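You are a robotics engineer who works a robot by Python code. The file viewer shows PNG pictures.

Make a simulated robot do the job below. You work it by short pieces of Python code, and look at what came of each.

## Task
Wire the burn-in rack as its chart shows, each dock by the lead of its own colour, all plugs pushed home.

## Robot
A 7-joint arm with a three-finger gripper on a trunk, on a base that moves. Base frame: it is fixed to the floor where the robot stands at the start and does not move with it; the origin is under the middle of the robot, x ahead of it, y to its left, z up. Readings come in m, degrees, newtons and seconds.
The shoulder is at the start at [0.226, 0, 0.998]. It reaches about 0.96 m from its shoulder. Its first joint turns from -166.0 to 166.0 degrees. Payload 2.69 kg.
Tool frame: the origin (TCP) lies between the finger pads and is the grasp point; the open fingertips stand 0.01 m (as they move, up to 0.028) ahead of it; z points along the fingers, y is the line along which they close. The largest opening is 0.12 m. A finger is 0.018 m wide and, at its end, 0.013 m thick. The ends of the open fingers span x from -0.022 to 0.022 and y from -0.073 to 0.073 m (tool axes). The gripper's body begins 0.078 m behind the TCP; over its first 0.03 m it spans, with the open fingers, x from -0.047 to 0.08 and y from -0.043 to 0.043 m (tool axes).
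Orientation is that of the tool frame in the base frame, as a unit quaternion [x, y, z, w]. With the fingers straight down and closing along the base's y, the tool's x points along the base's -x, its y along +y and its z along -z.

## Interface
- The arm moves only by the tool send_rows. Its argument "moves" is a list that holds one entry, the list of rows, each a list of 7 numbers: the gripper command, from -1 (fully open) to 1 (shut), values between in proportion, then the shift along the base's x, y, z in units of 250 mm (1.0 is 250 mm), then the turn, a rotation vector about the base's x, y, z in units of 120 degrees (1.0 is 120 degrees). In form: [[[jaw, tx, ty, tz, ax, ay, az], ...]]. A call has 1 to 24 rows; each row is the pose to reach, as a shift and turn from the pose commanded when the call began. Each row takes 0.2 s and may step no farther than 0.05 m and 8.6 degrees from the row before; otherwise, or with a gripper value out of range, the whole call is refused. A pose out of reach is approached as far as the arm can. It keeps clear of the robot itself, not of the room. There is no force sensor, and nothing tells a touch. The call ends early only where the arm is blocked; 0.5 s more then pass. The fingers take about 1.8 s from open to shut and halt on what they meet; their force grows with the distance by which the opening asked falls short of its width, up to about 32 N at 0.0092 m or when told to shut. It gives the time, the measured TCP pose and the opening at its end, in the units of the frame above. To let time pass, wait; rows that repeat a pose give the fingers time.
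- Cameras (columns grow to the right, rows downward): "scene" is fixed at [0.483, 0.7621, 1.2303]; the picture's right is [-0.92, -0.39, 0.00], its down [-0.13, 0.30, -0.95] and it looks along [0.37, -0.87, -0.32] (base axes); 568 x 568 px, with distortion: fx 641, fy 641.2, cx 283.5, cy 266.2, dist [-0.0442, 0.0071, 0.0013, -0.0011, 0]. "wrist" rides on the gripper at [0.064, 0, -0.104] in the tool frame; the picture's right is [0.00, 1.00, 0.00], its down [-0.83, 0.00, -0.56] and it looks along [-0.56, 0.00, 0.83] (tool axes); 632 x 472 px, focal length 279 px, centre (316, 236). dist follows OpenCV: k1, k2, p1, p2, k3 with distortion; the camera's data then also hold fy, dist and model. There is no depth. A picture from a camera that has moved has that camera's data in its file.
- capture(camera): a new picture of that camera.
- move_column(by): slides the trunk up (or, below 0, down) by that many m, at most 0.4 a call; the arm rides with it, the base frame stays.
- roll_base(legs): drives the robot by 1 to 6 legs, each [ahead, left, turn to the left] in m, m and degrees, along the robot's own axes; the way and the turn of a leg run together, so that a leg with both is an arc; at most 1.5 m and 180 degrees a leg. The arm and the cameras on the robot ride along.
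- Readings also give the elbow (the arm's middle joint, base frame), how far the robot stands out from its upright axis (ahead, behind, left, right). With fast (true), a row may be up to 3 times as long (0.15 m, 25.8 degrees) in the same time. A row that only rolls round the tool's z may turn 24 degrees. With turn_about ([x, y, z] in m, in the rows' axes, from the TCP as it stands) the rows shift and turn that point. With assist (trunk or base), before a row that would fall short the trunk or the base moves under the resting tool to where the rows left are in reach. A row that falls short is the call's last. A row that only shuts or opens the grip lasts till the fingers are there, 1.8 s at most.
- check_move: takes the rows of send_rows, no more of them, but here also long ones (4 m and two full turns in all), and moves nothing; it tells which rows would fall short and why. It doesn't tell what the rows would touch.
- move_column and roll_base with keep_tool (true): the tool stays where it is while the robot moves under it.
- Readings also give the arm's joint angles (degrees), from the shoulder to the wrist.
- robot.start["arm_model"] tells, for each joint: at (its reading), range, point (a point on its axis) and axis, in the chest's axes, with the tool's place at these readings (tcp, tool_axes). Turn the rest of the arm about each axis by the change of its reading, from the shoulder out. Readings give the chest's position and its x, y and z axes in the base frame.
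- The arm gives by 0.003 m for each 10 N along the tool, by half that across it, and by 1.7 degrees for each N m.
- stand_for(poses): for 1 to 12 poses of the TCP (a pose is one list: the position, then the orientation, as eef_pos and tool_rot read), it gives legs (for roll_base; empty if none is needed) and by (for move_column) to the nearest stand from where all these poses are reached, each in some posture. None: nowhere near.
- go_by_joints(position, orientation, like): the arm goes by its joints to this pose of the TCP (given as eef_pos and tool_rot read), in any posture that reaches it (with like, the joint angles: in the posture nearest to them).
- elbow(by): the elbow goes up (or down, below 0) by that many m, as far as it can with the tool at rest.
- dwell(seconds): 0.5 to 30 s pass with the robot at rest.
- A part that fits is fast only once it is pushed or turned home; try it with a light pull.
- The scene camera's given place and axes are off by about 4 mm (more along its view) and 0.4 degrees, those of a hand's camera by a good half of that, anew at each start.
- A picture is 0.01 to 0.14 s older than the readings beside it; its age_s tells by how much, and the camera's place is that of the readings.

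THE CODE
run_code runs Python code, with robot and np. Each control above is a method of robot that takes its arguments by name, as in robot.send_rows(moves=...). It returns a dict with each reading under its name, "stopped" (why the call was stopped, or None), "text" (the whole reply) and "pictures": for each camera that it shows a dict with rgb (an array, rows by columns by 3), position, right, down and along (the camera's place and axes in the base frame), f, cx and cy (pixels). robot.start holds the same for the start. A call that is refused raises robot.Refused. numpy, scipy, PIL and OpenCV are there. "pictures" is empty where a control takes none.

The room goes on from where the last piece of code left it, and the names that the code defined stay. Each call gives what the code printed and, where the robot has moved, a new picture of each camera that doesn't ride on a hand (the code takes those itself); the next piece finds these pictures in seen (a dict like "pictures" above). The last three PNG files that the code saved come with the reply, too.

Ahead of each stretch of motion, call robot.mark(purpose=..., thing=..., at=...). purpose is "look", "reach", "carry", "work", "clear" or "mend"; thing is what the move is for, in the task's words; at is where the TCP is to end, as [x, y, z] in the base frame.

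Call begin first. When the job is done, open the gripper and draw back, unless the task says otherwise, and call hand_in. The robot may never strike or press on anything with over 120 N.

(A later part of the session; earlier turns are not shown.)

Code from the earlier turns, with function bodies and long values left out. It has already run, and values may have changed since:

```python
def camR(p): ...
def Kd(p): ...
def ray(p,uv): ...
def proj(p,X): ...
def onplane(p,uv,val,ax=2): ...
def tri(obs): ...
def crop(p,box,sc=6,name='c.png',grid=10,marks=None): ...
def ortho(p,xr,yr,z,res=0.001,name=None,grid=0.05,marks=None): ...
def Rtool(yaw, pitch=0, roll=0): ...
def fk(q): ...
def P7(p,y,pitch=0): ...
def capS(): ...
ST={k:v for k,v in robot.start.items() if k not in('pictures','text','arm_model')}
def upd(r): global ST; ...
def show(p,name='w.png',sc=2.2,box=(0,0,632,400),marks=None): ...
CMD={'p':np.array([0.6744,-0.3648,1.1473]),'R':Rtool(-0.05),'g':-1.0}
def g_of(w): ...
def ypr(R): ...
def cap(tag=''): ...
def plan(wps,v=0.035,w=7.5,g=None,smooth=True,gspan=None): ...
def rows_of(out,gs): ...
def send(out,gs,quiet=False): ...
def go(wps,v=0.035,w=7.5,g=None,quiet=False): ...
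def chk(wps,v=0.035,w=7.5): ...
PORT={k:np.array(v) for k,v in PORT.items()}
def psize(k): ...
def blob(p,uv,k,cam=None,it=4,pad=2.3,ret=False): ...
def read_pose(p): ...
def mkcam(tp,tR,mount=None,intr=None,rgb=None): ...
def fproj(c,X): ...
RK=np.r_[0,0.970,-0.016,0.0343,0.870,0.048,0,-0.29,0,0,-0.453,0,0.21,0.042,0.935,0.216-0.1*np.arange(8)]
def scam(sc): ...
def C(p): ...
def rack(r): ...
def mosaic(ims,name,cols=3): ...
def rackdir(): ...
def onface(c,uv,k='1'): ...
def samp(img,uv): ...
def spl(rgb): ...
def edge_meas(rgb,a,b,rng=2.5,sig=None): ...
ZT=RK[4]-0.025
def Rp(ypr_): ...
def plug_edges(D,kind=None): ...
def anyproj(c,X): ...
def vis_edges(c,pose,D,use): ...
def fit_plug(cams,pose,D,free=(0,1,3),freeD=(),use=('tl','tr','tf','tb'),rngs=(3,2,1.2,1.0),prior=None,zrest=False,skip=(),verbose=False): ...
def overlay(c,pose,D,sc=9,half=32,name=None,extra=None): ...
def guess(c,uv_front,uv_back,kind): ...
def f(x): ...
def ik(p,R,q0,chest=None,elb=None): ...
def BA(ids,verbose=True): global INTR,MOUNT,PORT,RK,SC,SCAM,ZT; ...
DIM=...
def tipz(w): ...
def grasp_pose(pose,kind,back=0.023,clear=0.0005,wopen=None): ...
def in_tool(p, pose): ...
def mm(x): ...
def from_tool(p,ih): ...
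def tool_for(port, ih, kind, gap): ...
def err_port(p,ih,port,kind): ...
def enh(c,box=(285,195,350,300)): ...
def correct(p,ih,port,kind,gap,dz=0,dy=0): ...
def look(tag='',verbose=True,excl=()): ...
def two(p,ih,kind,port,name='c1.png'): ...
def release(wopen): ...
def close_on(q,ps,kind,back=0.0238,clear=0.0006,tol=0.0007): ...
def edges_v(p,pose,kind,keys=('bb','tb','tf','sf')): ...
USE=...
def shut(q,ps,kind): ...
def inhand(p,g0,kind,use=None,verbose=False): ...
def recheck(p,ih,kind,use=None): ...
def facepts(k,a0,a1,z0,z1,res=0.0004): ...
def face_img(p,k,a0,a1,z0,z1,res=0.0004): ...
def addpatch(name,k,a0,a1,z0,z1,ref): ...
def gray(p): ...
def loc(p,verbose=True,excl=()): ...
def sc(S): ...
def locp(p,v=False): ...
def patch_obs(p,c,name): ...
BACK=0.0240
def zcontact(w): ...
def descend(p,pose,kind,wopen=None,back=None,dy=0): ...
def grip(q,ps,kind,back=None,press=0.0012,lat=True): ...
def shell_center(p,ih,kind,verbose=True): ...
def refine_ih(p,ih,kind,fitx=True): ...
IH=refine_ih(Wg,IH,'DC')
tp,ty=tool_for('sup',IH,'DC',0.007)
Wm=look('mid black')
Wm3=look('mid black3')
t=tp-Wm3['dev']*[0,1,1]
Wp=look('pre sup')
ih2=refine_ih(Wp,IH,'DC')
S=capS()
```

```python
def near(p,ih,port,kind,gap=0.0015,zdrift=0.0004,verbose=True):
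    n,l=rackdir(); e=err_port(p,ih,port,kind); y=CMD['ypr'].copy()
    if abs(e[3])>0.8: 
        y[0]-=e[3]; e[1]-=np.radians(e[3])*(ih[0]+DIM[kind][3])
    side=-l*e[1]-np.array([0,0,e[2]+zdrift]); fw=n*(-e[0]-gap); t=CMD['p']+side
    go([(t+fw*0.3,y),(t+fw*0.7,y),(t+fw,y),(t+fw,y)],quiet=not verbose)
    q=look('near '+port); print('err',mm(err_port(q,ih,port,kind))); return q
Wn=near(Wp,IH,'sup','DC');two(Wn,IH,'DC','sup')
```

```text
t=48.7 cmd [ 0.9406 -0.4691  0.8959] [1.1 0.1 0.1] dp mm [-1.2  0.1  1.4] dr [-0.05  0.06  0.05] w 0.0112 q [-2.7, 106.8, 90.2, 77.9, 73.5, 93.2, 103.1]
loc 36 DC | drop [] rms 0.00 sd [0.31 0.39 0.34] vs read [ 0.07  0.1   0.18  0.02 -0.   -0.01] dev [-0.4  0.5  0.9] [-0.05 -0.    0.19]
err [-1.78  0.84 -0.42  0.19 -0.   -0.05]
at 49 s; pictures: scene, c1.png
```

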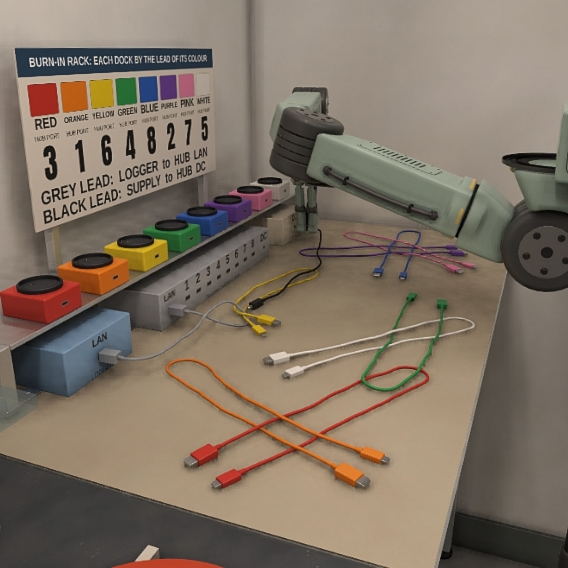

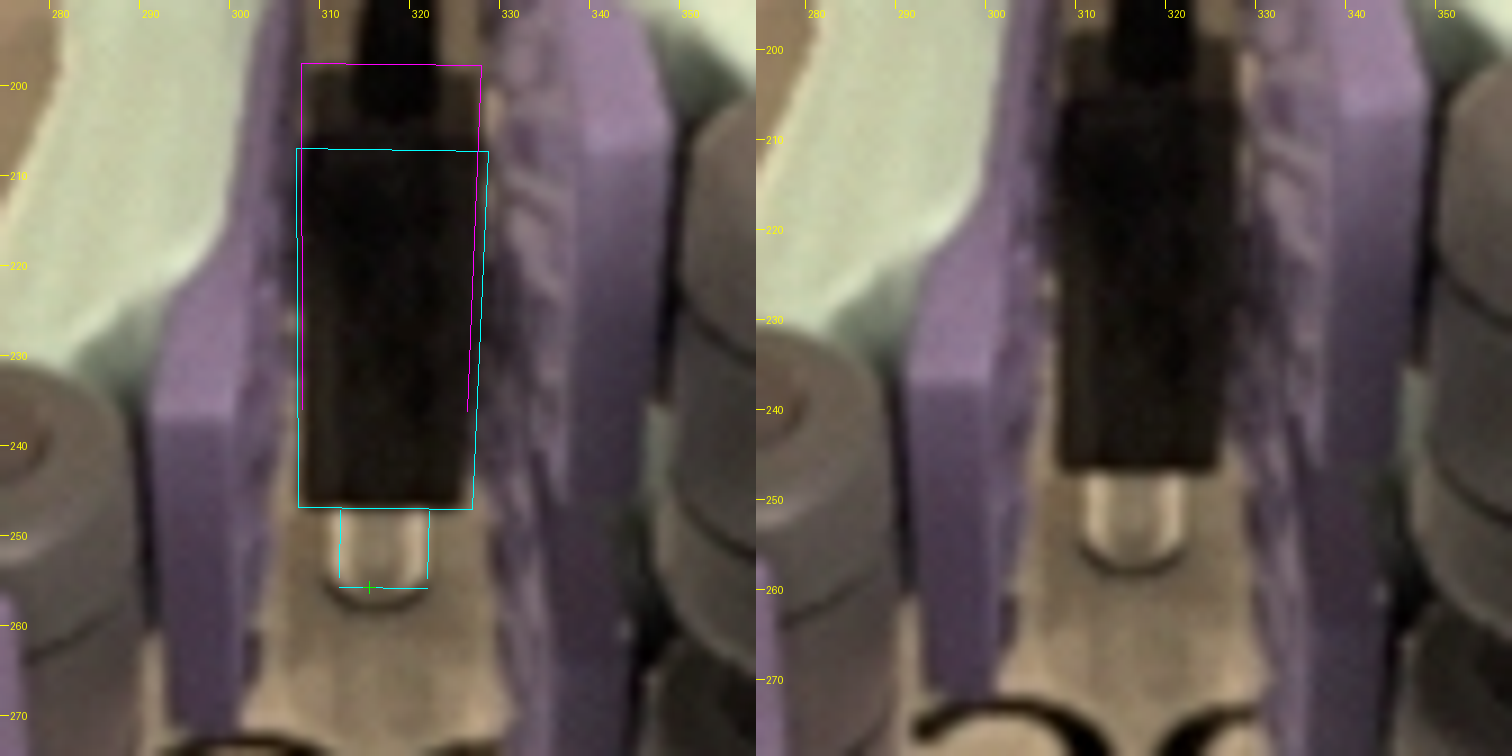

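```python
def body_gap(p,ih,port):
    n,l=rackdir(); return -np.dot(from_tool(p,ih)[:3]-PORT[port],n)
def push(p,ih,port,kind,thing,pre=0.0045,side=(0,0)):
    n,l=rackdir(); y=CMD['ypr'].copy()
    robot.mark(purpose='work',thing=thing,at=list(map(float,tool_for(port,ih,kind,-DIM[kind][3])[0])))
    t0=CMD['p']+l*side[0]+[0,0,side[1]]; d=body_gap(p,ih,port)+pre
    go([(t0+0.002*n,y),(t0+0.004*n,y),(t0+d*n,y),(t0+d*n,y)],v=0.003)
    q=look('pushed '+port); ih2=ih.copy()
    w_,_,e=fit_plug([C(q)],from_tool(q,ih),DIM[kind],free=(0,1),use=('tf',),rngs=(2.5,1.2),prior=(from_tool(q,ih),np.array([.01]*3+[1]*3)))
    print('body gap %.2f mm'%(body_gap(q,ih,port)*1000),'slip %.2f'%((in_tool(q,w_)[0]-ih[0])*1000),'err',mm(err_port(q,ih,port,kind)))
    return q
def pull(q,ih,port,kind,amount=0.0022):
    n,l=rackdir(); y=CMD['ypr'].copy()
    d=-np.dot(q['dev'],n)+amount; t=CMD['p']-d*n
    go([(t,y),(t,y),(t,y)],v=0.004)
    r=look('pull '+port); g=body_gap(r,ih,port); print('after pull: body gap %.2f mm'%(g*1000),'err',mm(err_port(r,ih,port,kind))); return r,g
Wa=push(Wn,IH,'sup','DC','black lead into supply',side=(-0.0003,0))
ims=[crop(enh(C(Wa)),(275,195,359,289),8,None)]
if body_gap(Wa,IH,'sup')<0.001:
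    Wb,g=pull(Wa,IH,'sup','DC'); ims.append(crop(enh(C(Wb)),(275,195,359,289),8,None))
mosaic(ims,'c1.png',2)
```

```text
t=50.2 cmd [ 0.9549 -0.4693  0.8959] [1.1 0.1 0.1] dp mm [-6.8  0.3  0.2] dr [0.06 0.75 0.17] w 0.0112 q [-1.6, 106.4, 90.6, 74.7, 73.5, 94.1, 105.1]
loc 37 DC | drop [] rms 0.01 sd [0.33 0.46 0.44] vs read [ 0.46  0.33  0.95  0.09 -0.02 -0.04] dev [-5.3  0.8  1. ] [0.24 0.6  0.21]
body gap 0.63 mm slip 0.19 err [ 7.37  0.97 -0.67  0.21 -0.6   0.24]
t=51.1 cmd [ 0.9474 -0.4694  0.8959] [1.1 0.1 0.1] dp mm [ 0.4  0.5 -0.3] dr [-0.16 -0.4   0.05] w 0.0112 q [-2.3, 106.6, 90.4, 76.4, 74.1, 93.2, 104.1]
loc 38 DC | drop [] rms 0.00 sd [0.31 0.4  0.36] vs read [ 0.15  0.15  0.32  0.04 -0.01 -0.01] dev [1.3 0.6 0.6] [-0.15 -0.45  0.17]
after pull: body gap 1.13 mm err [ 6.87  0.57 -0.45  0.18  0.45 -0.15]
at 51 s; pictures: scene, c1.png
```

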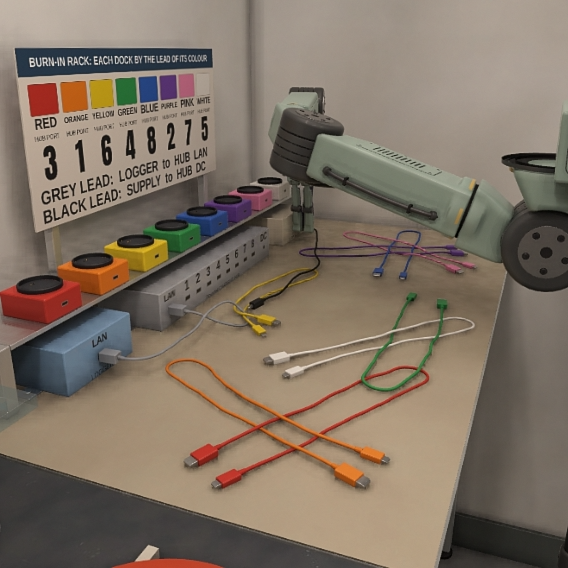

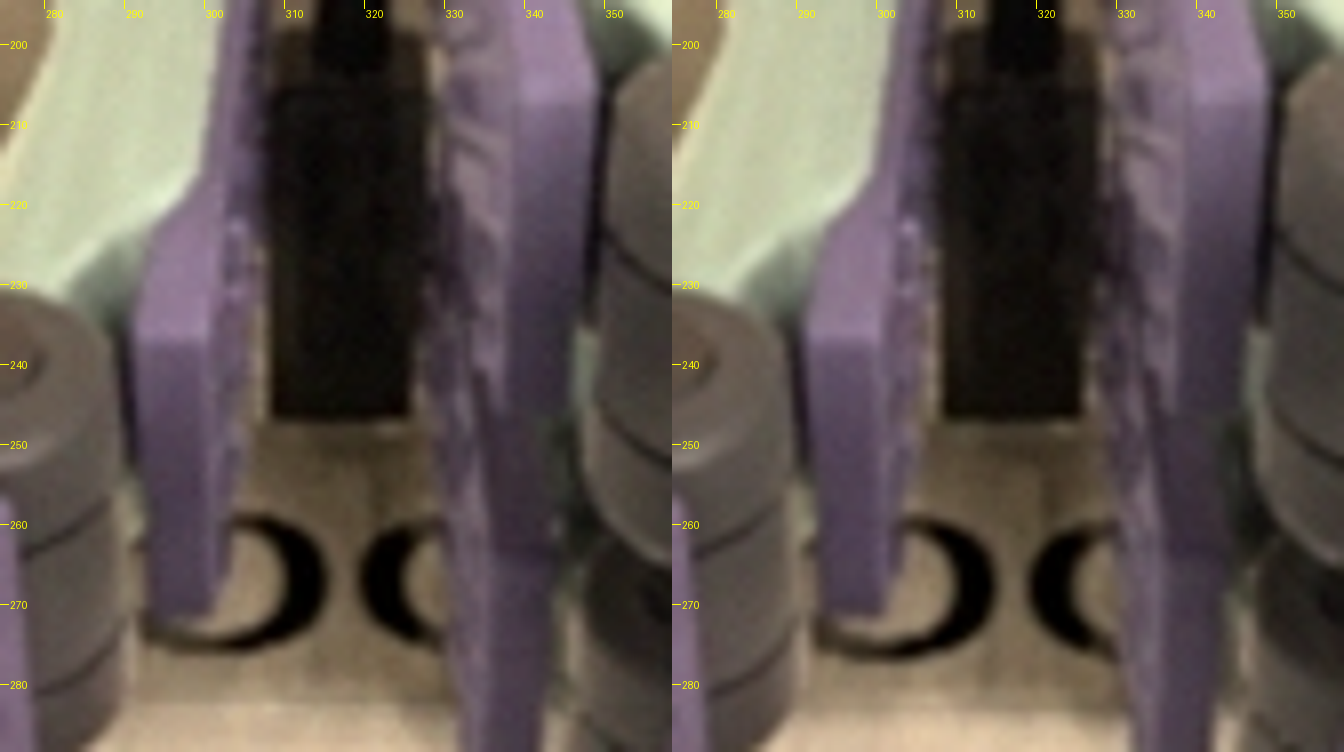

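```python
addpatch('supM','sup',-0.007,0.006,0.011,0.030,Wm['idx']);addpatch('DCM','DC',-0.007,0.006,0.011,0.030,4)
for p in (Wn,Wa,Wb):
    loc(p); print('gap %.2f'%(body_gap(p,IH,'sup')*1000),mm(err_port(p,IH,'sup','DC')))
```

```text
loc 36 DC supM | drop [] rms 0.01 sd [0.19 0.06 0.21] vs read [-0.01 -0.26  0.47  0.01 -0.    0.04] dev [-0.5  0.1  1.2] [-0.06  0.    0.23]
gap 9.86 [-1.86  0.49 -0.13  0.23 -0.   -0.06]
loc 37 DC supM | drop [] rms 0.01 sd [0.2  0.06 0.24] vs read [ 0.27 -0.32  1.49  0.07 -0.01  0.01] dev [-5.5  0.1  1.5] [0.22 0.61 0.26]
gap 0.83 [ 7.17  0.34 -0.14  0.26 -0.61  0.23]
loc 38 DC supM | drop [] rms 0.02 sd [0.2  0.06 0.23] vs read [ 0.37 -0.13  0.77 -0.05  0.    0.11] dev [1.5 0.3 1.1] [-0.23 -0.44  0.3 ]
gap 0.92 [ 7.08  0.32 -0.    0.3   0.44 -0.24]
at 51 s; pictures: none, as the robot has not moved
```

```python
n,l=rackdir();y=CMD['ypr'].copy()
t=Wa['cp']+0.003*n
go([(t,y),(t,y),(t,y)],v=0.004)
Wa2=look('pushed more');print('gap %.2f'%(body_gap(Wa2,IH,'sup')*1000),mm(err_port(Wa2,IH,'sup','DC')))
refine_ih(Wa2,IH,'DC')
mosaic([crop(enh(C(p)),(275,195,359,289),8,None) for p in (Wa,Wa2)],'c1.png',2)
```

```text
t=52.2 cmd [ 0.9579 -0.4693  0.8959] [1.1 0.1 0.1] dp mm [-9.5  0.1  0.2] dr [ 0.17  1.09 -0.06] w 0.0112 q [-1.4, 106.2, 90.6, 74.1, 73.2, 94.4, 105.5]
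loc 39 DC supM | drop [] rms 0.02 sd [0.19 0.06 0.24] vs read [ 0.33 -0.64  1.25  0.01 -0.01  0.06] dev [-8.2 -0.   1.6] [0.25 1.07 0.15]
gap 0.72 [ 7.28  0.17 -0.33  0.15 -1.07  0.26]
shell centre y -0.05 mm at x 27.7, width 5.50, strength 6
ih [ 23.25  -0.04 -23.08  -0.14  -0.06  -0.05]
at 52 s; pictures: scene, c1.png
```

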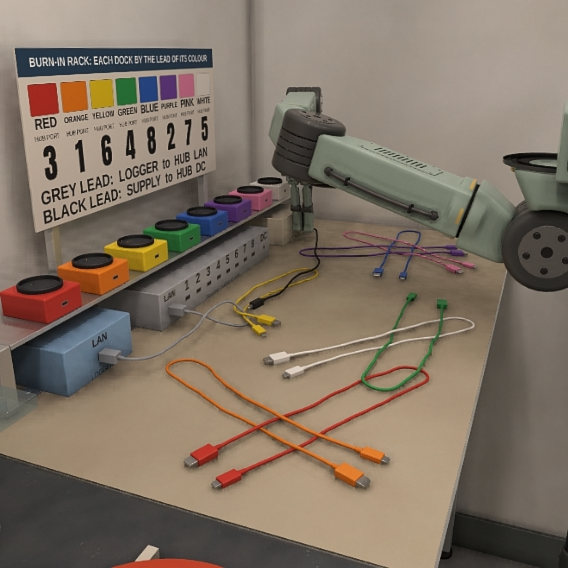

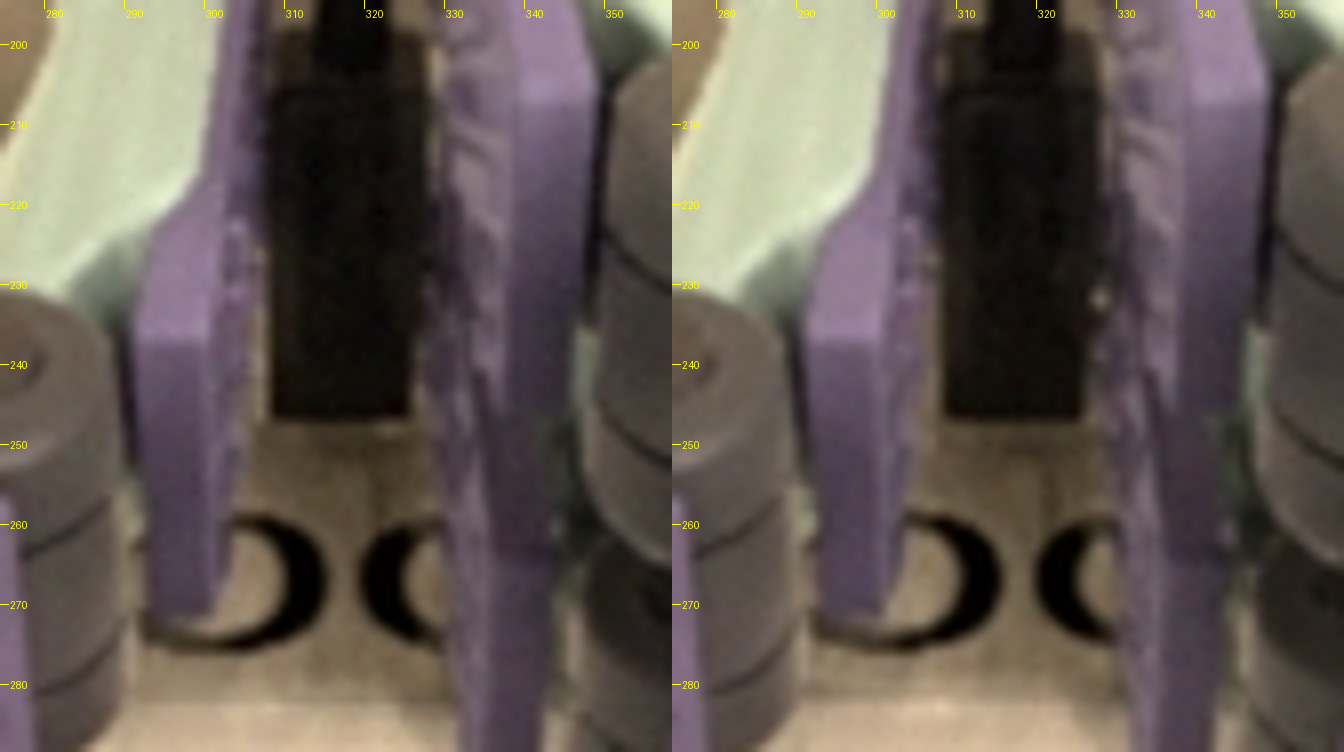

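```python
def let_go(q,kind,thing,wopen=None,up=0.05,unload=True):
    n,l=rackdir(); y=CMD['ypr'].copy(); wo=wopen or DIM[kind][1]+0.008
    robot.mark(purpose='clear',thing=thing,at=list(map(float,q['tp']+[-0.012,0,up])))
    dx=np.dot(q['dev'],n)
    if unload and dx<-0.002:
        t=CMD['p']+(dx+0.001)*n; send(np.array([np.r_[t,y]]*3),np.array([CMD['g'],CMD['g'],g_of(wo)]),quiet=True)
    else: release(wo)
    p0=CMD['p'].copy()
    go([(p0-0.003*n+[0,0,0.016],y),(p0-0.012*n+[0,0,up],y)],v=0.03,quiet=True)
    return look('after release')
def seated(p,port,kind,use=('tl','tr','tf','bb')):
    g0=np.r_[PORT[port],np.degrees(RK[0]),0,0]
    q_,_,e=fit_plug([C(p)],g0,DIM[kind],use=use,verbose=True,rngs=(2,1.2,1)); n,l=rackdir(); d=q_[:3]-PORT[port]
    print(port,'seated gap %.2f side %.2f yaw %.1f e %.2f'%(-d@n*1000,d@l*1000,q_[3]-np.degrees(RK[0]),e)); return q_
Wr=let_go(Wa2,'DC','black lead');q_=seated(Wr,'sup','DC')
S=capS();SS=sc(S)
B2=guess(SS,(250,301.5),(261,298),'DC');print(B2)
ortho(SS,(0.62,1.0),(-0.5,0.15),ZT+0.004,0.0005,'o1.png');overlay(enh(C(Wr)),q_,DIM['DC'],9,40,'c1.png')
gp,gy,wo=grasp_pose(B2,'DC')
chk([(gp+[0,-0.05,0.09],gy),(gp+[0,0,0.07],gy),(gp,gy)])
```

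```text
loc 40 8 DC white DCD DCC supM DCM | drop [] rms 0.06 sd [0.12 0.06 0.11] vs read [-0.53  0.22 -0.16  0.15  0.07  0.1 ] dev [0.4 0.5 0.2] [ 0.15 -0.22  0.19]
   [(0, 'tl', -0.27), (0, 'tl', -0.23), (0, 'tr', 0.27), (0, 'tr', 0.23), (0, 'tf', -0.21), (0, 'bb', 0.24)]
sup seated gap 0.83 side 0.05 yaw 0.1 e 0.24
len 0.0223
[ 0.8885 -0.0731  0.8544 64.4487  0.      0.    ]
every row is in reach
at 54 s; pictures: scene, o1.png, c1.png
```

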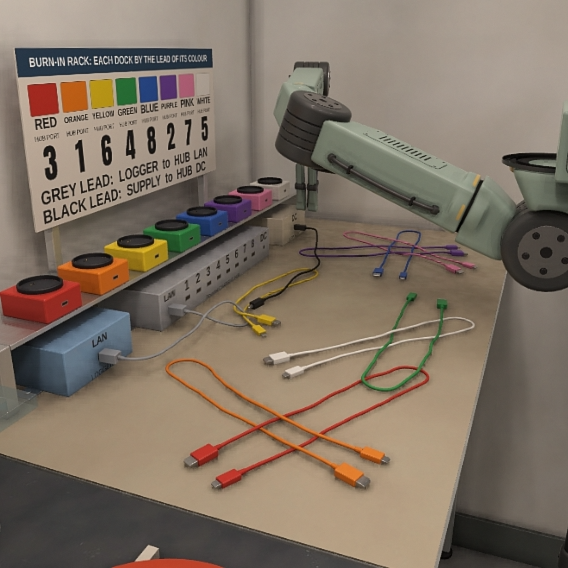

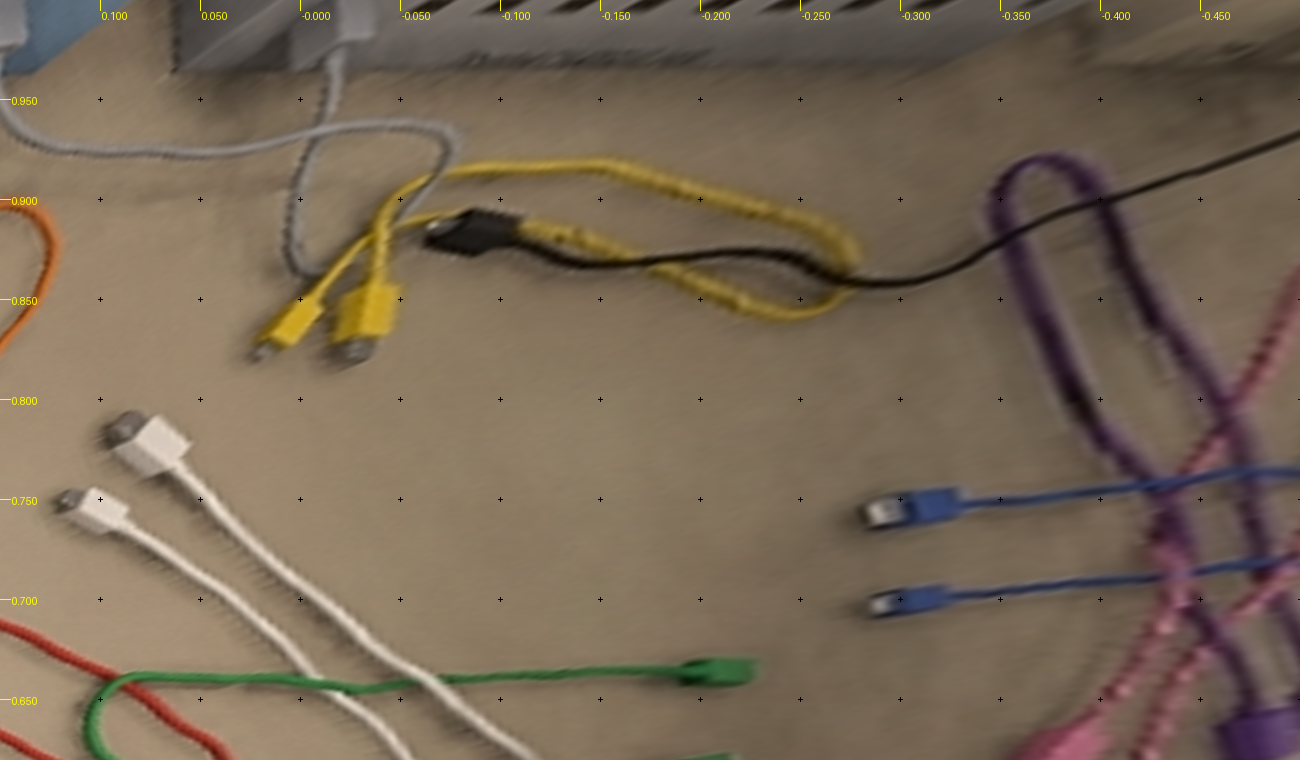

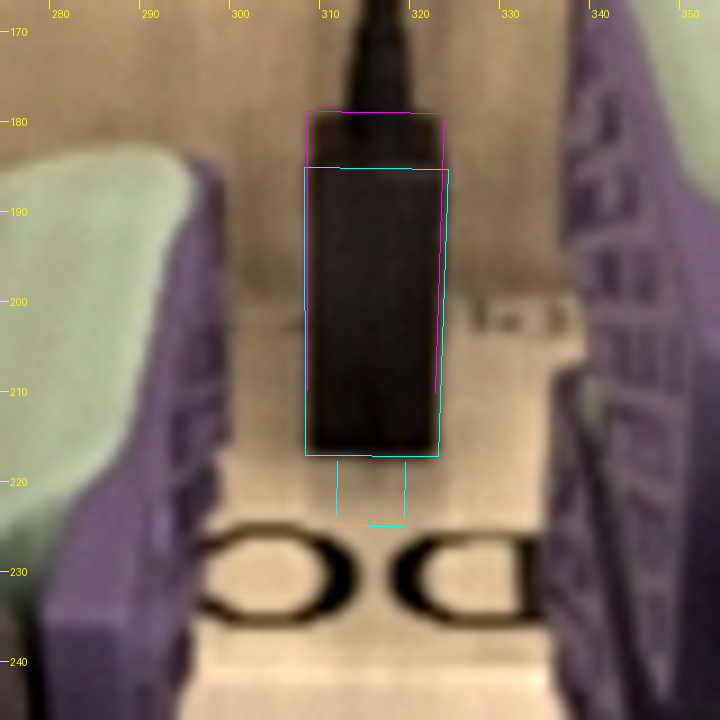

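```python
robot.mark(purpose='reach',thing='black lead',at=list(map(float,gp)))
go([(np.array([0.90,-0.40,0.965]),8),(gp+[0,-0.03,0.08],70),(gp+[0,-0.005,0.06],72)],v=0.04,g=g_of(0.022))
Wh=look('hover black2');show(Wh,'w2.png')
crop(Wh,(260,130,380,250),8,'c1.png')
```

```text
t=57.1 cmd [ 0.8786 -0.0988  0.9373] [72.  0.  0.] dp mm [-2.8 -0.2  1.1] dr [-0.32  0.05 -0.07] w 0.0219 q [-64.6, 109.3, 73.8, 116.4, 65.3, 94.8, 52.3]
loc 41 2 3 4 5 6 green d2 d3 d6 LANA LANN | drop ['d5'] rms 0.14 sd [0.07 0.08 0.11] vs read [ 1.22 -0.19 -0.27 -0.12  0.05 -0.01] dev [-2.1  0.   0.3] [-0.41  0.02  0.03]
at 57 s; pictures: scene, w2.png, c1.png
```

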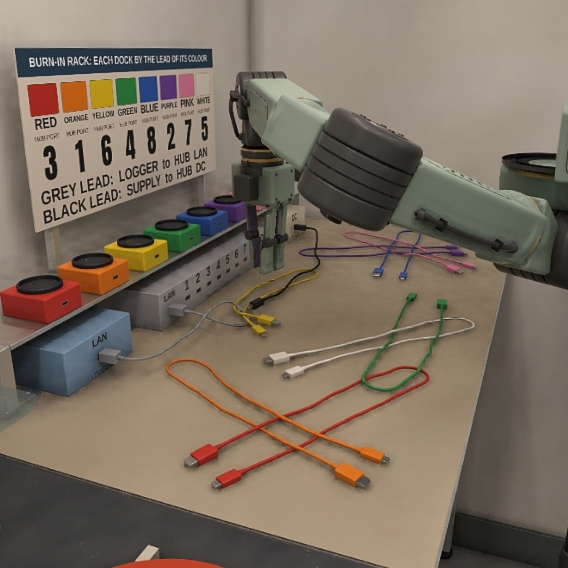

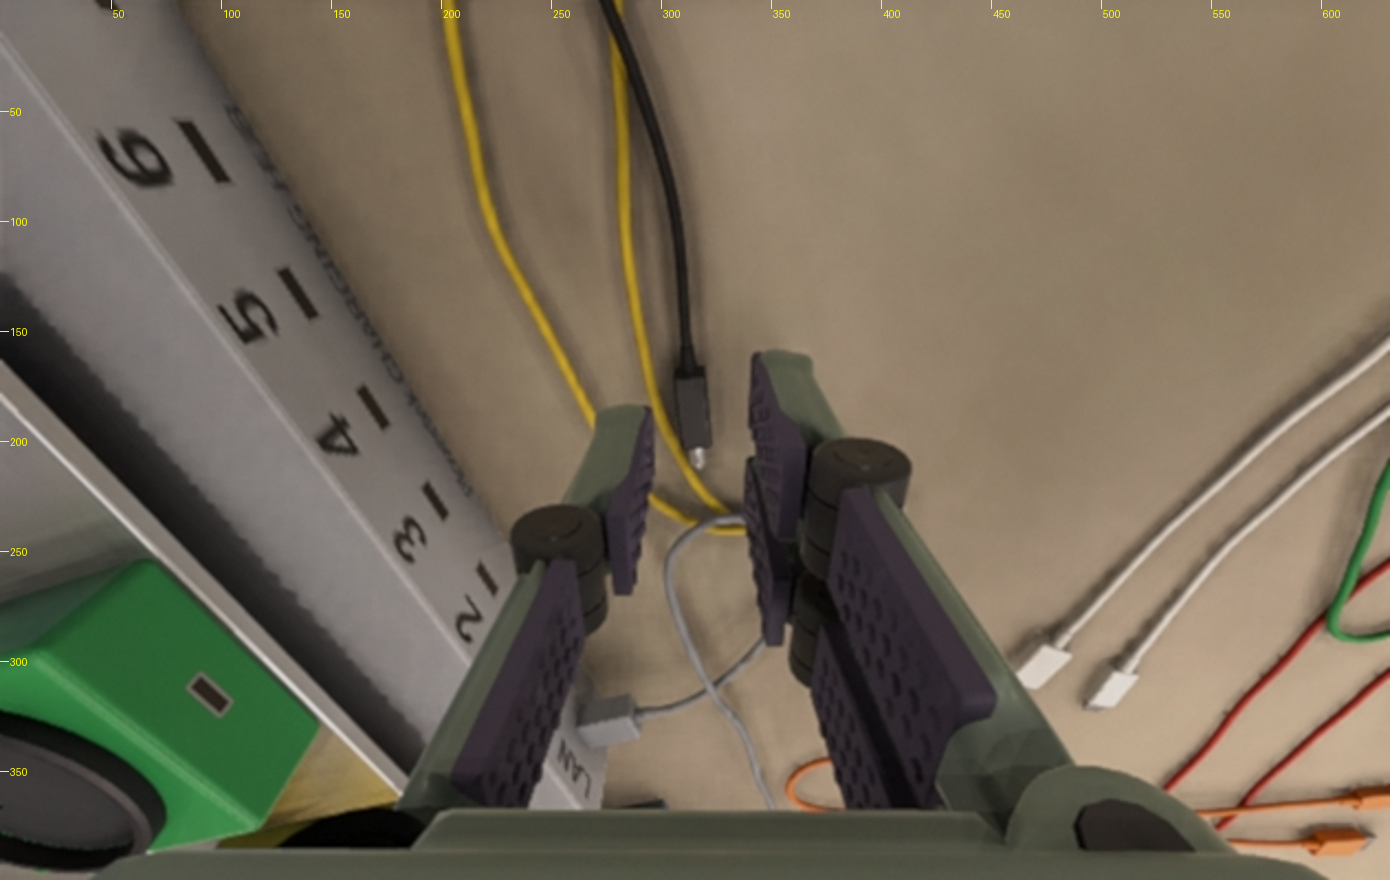

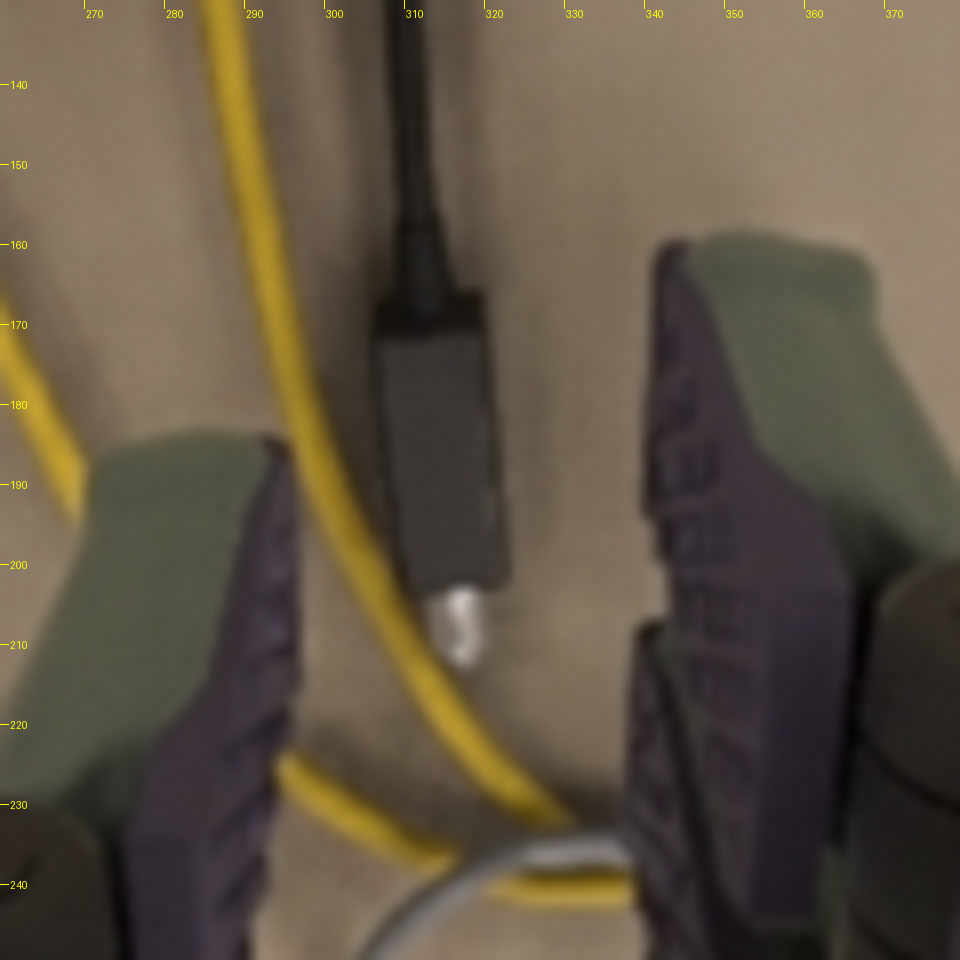

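```python
DIM['DC']=[0.0243,0.0102,0.0105,0.0095,0.0055,0.0055]
B2,_,e=fit_plug([C(Wh)],guess(C(Wh),(316.7,203.2),(313,171.5),'DC'),DIM['DC'],zrest=True,use=('tl','tr','tf','bb'),verbose=True);print(B2,e)
def descend(p,pose,kind,wopen=None,back=None,dy=0,above=0.004):
    back=back or BACK; wo=wopen or DIM[kind][1]+0.010
    h=np.radians(pose[3]); gp=np.r_[pose[:2]-back*np.array([np.cos(h),np.sin(h)])+dy*np.array([-np.sin(h),np.cos(h)]),zcontact(wo)+above]
    gy=CMD['ypr'][0]+((pose[3]-CMD['ypr'][0]+180)%360-180)
    t=gp-p['dev']
    go([(t+[0,0,0.022],gy),(t+[0,0,0.005],gy),(t,gy)],g=g_of(wo),v=0.03)
    q=look('at plug')
    ps,_,e=fit_plug([C(q)],pose,DIM[kind],zrest=True,use=USE[kind],rngs=(4,2,1.2,1),verbose=True)
    it=in_tool(q,ps); print('plug in tool',mm(it),'e %.2f'%e,'above contact %.1f mm'%((q['tp'][2]-zcontact(ST['gripper_width']))*1000))
    return q,ps
q,ps=descend(Wh,B2,'DC',wopen=0.018,back=0.0243,above=0.0048)
mosaic([overlay(enh(C(q)),ps,DIM['DC'],8,48),crop(q,(260,150,370,280),6,None)],'c1.png',2)
```

```text
len 0.0241
   [(0, 'tl', -0.4), (0, 'tl', -0.41), (0, 'tr', 0.41), (0, 'tr', 0.43), (0, 'tf', -0.1), (0, 'bb', 0.12)]
[ 0.885  -0.0733  0.8544 77.8766  0.      0.    ] 0.3427381758413466
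t=58.3 cmd [ 0.8819 -0.097   0.8821] [77.9  0.   0. ] dp mm [0.2 1.  1.1] dr [-0.14  0.18 -0.06] w 0.018 q [-64.1, 106.8, 80.5, 118.8, 70.6, 90.0, 46.1]
loc 42 2 3 4 5 d2 | drop ['d3'] rms 0.13 sd [0.06 0.09 0.15] vs read [ 0.87 -0.52 -0.12  0.02  0.07 -0.01] dev [0.8 0.1 1. ] [-0.09  0.24  0.02]
   [(0, 'tl', -0.99), (0, 'tl', 0.68), (0, 'tr', 0.41), (0, 'tr', -0.73), (0, 'tf', -0.04), (0, 'bb', 0.45)]
plug in tool [ 23.66   3.81 -28.72   4.44   0.12  -0.22] e 0.63 above contact 5.5 mm
at 58 s; pictures: scene, c1.png
```

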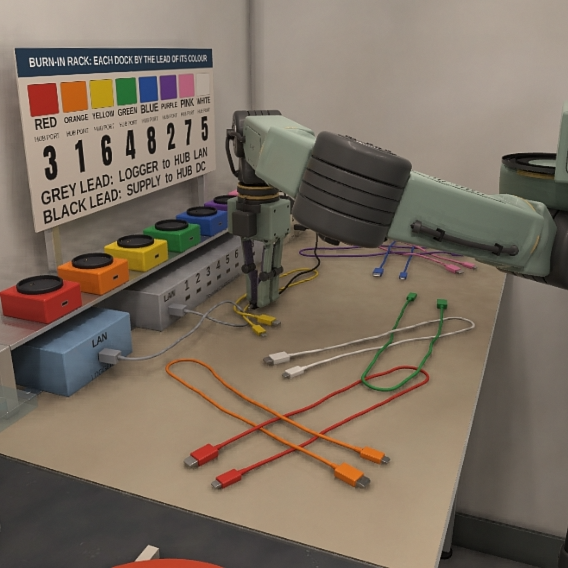

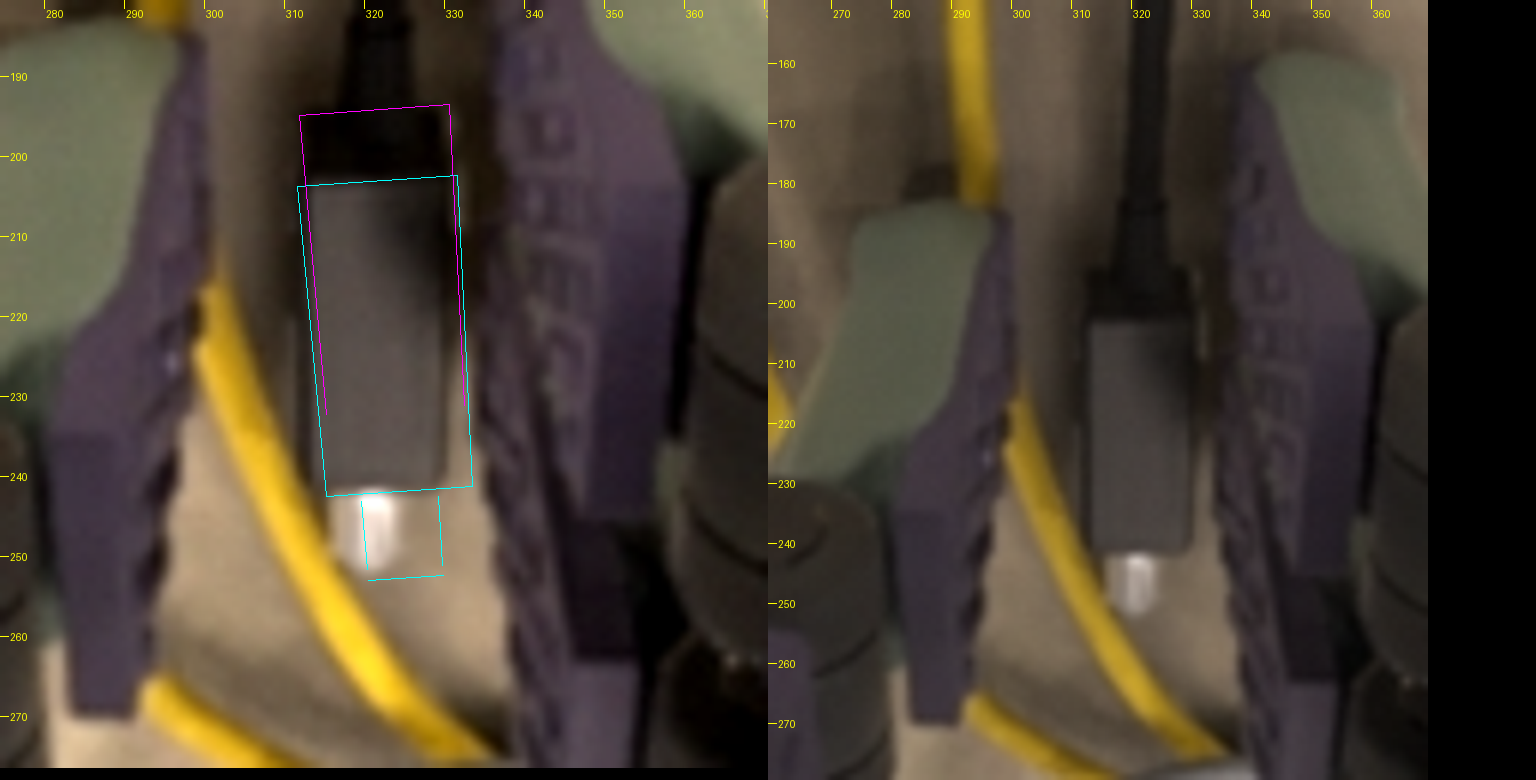

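```python
def fit_near(p,pose,kind,use=None,rngs=(2.2,1.5,1.0),sp=0.001,sy=1.5,zrest=True,verbose=True):
    return fit_plug([C(p)],pose,DIM[kind],zrest=zrest,use=use or USE[kind],rngs=rngs,prior=(np.array(pose),np.array([sp,sp,1,sy,1,1])),verbose=verbose)
ps,_,e=fit_near(q,B2,'DC');it=in_tool(q,ps);print(mm(it),e)
h=np.radians(CMD['ypr'][0]); s_=np.array([-np.sin(h),np.cos(h),0])
row=np.r_[CMD['p']+s_*it[1]+[0,0,-0.0012],CMD['ypr']]
send(np.array([row]*4),np.array([CMD['g']]*3+[1.0]))
Wg=look('closed')
g0=from_tool(Wg,np.array([it[0],0,0,0,0,0]));g0[2]=ZT+DIM['DC'][2]/2;g0[4:]=0
ph,_,e=fit_near(Wg,g0,'DC');IH=in_tool(Wg,ph);print(mm(IH),e,ST['gripper_width'],'above contact',(Wg['tp'][2]-zcontact(0.011))*1000)
IH=refine_ih(Wg,IH,'DC')
mosaic([overlay(enh(C(Wg)),from_tool(Wg,IH),DIM['DC'],8,48),crop(Wg,(260,150,370,280),6,None)],'c1.png',2)
```

```text
[(0, 'tl', 0.5), (0, 'tl', -1.11), (0, 'tr', -0.0), (0, 'tr', 0.27), (0, 'tf', -0.08), (0, 'bb', 0.69)]
[ 23.75   2.6  -28.72  -0.61   0.14  -0.21] 0.5835216214147627
t=59.5 cmd [ 0.8794 -0.0965  0.8809] [77.9  0.   0. ] dp mm [-1.   0.6 -0.3] dr [-0.14  0.18 -0.22] w 0.0113 q [-64.4, 106.7, 80.5, 119.3, 70.7, 89.8, 45.9]
loc 43 2 3 d3 | drop [] rms 0.17 sd [0.22 0.17 0.25] vs read [ 1.17 -0.93  0.69  0.16  0.04  0.02] dev [ 1.  -0.4  0.9] [0.1  0.16 0.01]
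   [(0, 'tl', 0.02), (0, 'tl', -0.86), (0, 'tr', 0.03), (0, 'tr', 0.18), (0, 'tf', -0.06), (0, 'bb', 0.5)]
[ 24.32  -0.48 -27.51  -0.89  -0.06  -0.18] 0.4135767000831509 0.0113 above contact 4.810321707679588
shell centre y -1.36 mm at x 29.9, width 4.80, strength 66
ih [ 24.31  -1.03 -27.51  -3.4   -0.06  -0.18]
at 60 s; pictures: scene, c1.png
```

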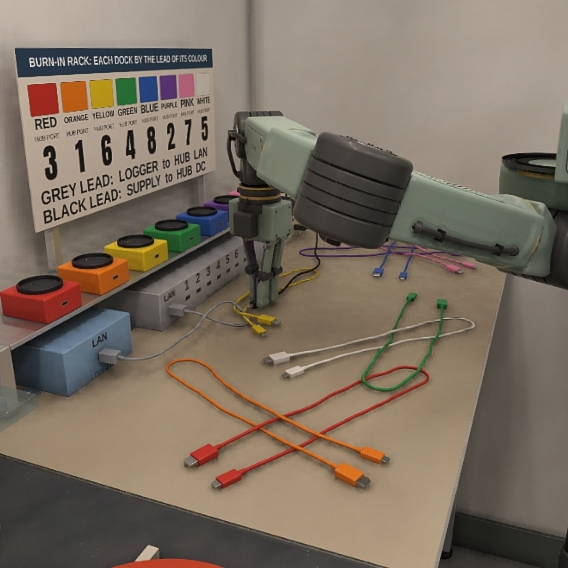

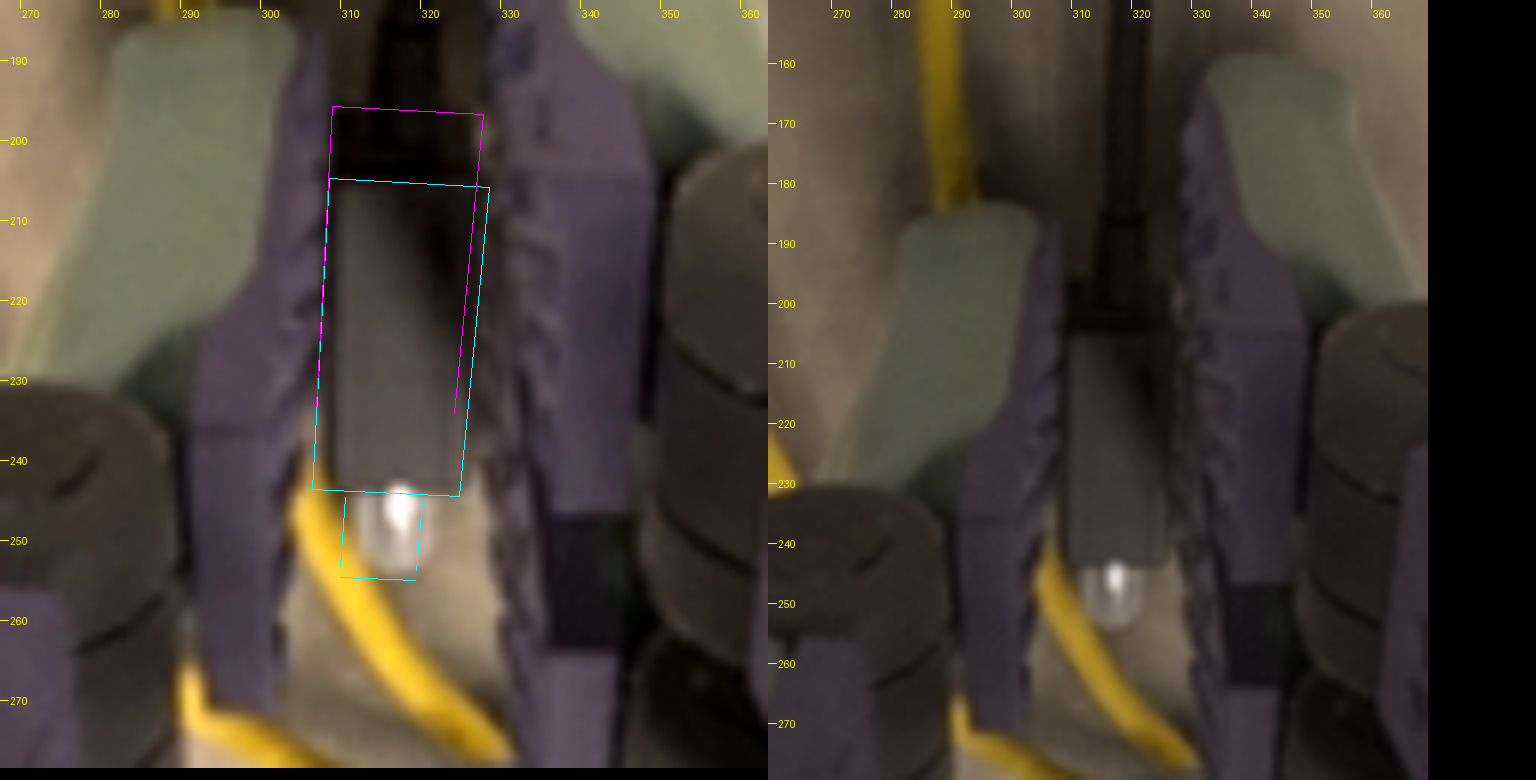

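```python
IH=np.array([0.0244,-0.00017,-0.0276,-0.6,0,-0.1])
def carry(ih,port,kind,thing,via,gap=0.007,v=0.03,dev=None,w=7.5):
    tp,ty=tool_for(port,ih,kind,gap); n,l=rackdir()
    robot.mark(purpose='carry',thing=thing,at=list(map(float,tp)))
    t=tp-(np.array([-0.0005,0,0.0008]) if dev is None else dev)
    go(list(via)+[(t-0.012*n+[0,0,0.002],ty),(t-0.005*n,ty),(t,ty),(t,ty)],v=v,w=w)
    p=look('pre '+port); print('err',mm(err_port(p,ih,port,kind))); return p
p0=CMD['p'].copy();y=CMD['ypr'].copy()
Wp=carry(IH,'DC','DC','black lead',[(p0+[0,-0.004,0.022],y),(p0+[0.003,-0.04,0.04],65),(np.array([0.895,-0.27,0.915]),8)])
refine_ih(Wp,IH,'DC');two(Wp,IH,'DC','DC');show(Wp)
```

```text
t=62.8 cmd [ 0.9311 -0.3075  0.901 ] [1.1 0.  0.1] dp mm [-2.2  1.8  0.6] dr [-0.33  0.11  0.12] w 0.0113 q [-28.5, 103.5, 80.8, 100.0, 74.9, 96.3, 105.2]
loc 44 5 6 7 DC d5 d6 d7 DCM | drop [] rms 0.08 sd [0.1  0.04 0.12] vs read [ 0.58 -0.59  0.01  0.04 -0.01 -0.04] dev [-1.1  0.4  0.6] [-0.25  0.05  0.25]
err [-7.64  0.46 -0.24  0.25 -0.05 -0.25]
shell centre y -0.81 mm at x 30.0, width 4.80, strength 30
ih [ 24.18  -0.61 -27.6   -2.02   0.    -0.1 ]
at 63 s; pictures: scene, c1.png, w.png
```

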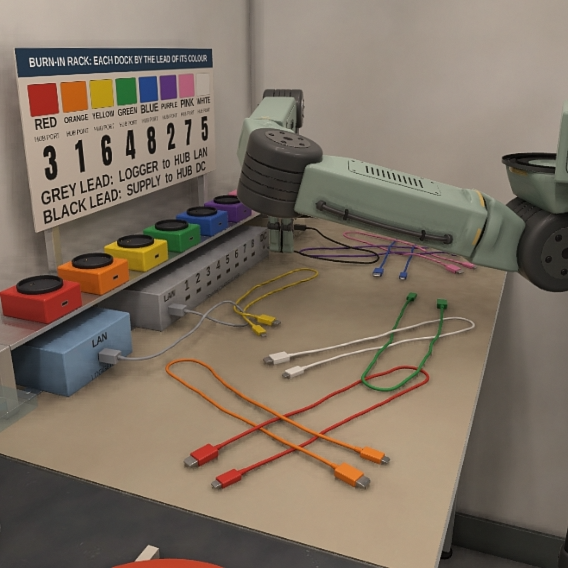

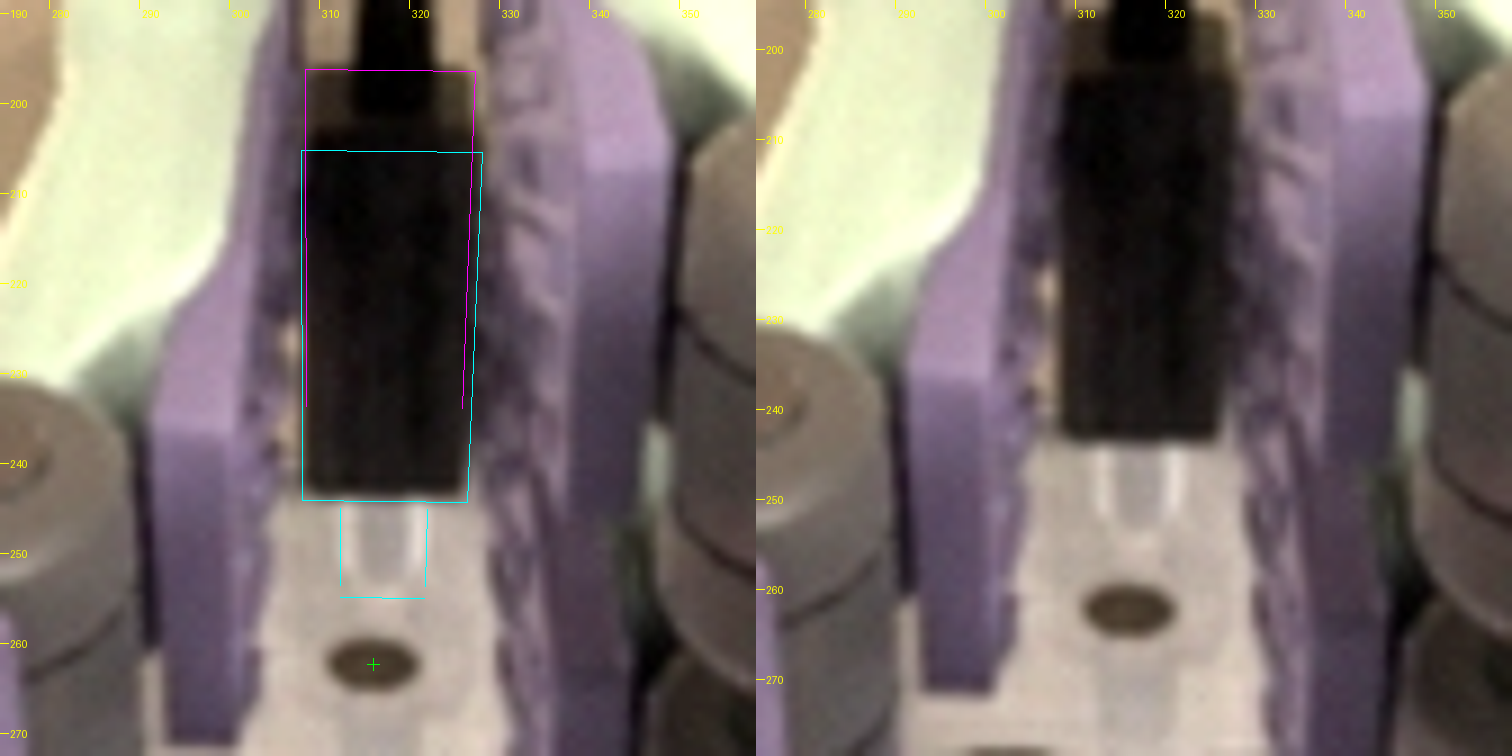

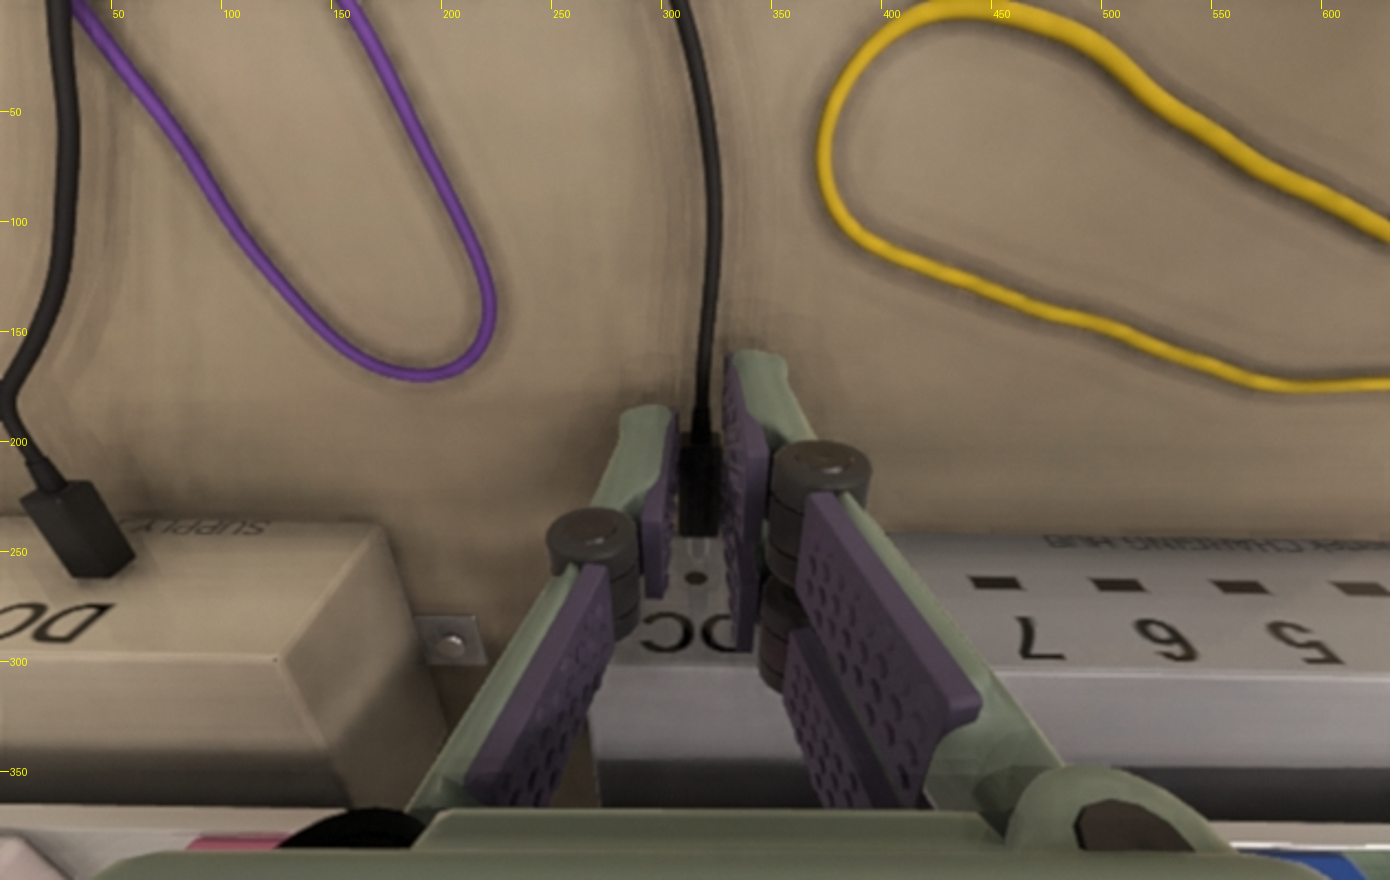

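```python
IH[0]=0.0242
def insert(Wp,ih,port,kind,thing,tol=0.00065,gap=0.0015,zdrift=0.0003):
    ims=[];q=near(Wp,ih,port,kind,gap=gap,zdrift=zdrift); ims.append(overlay(enh(C(q)),from_tool(q,ih),DIM[kind],7,42,None,extra=PORT[port]))
    e=err_port(q,ih,port,kind); a=b=None
    if abs(e[1])<tol+0.0002 and abs(e[2])<tol:
        a=push(q,ih,port,kind,thing,side=(-e[1],-e[2])); ims.append(crop(enh(C(a)),(275,195,359,279),7,None))
        if body_gap(a,ih,port)<0.0013:
            b,g=pull(a,ih,port,kind); ims.append(crop(enh(C(b)),(275,195,359,279),7,None))
    mosaic(ims,'c1.png',3); return q,a,b
Wn,Wa,Wb=insert(Wp,IH,'DC','DC','black lead into hub DC')
```

```text
t=63.7 cmd [ 0.9374 -0.3079  0.9009] [1.1 0.  0.1] dp mm [-1.8  1.7  1.8] dr [-0.33 -0.    0.12] w 0.0113 q [-28.1, 103.5, 80.9, 98.7, 75.1, 96.5, 106.1]
loc 45 5 6 7 d6 d7 DCM | drop [] rms 0.10 sd [0.12 0.05 0.14] vs read [ 0.33 -0.15  0.51  0.04 -0.    0.02] dev [-0.9  0.9  1.6] [-0.28 -0.05  0.26]
err [-1.23  0.51  0.74  0.26  0.05 -0.28]
at 64 s; pictures: scene, c1.png
```

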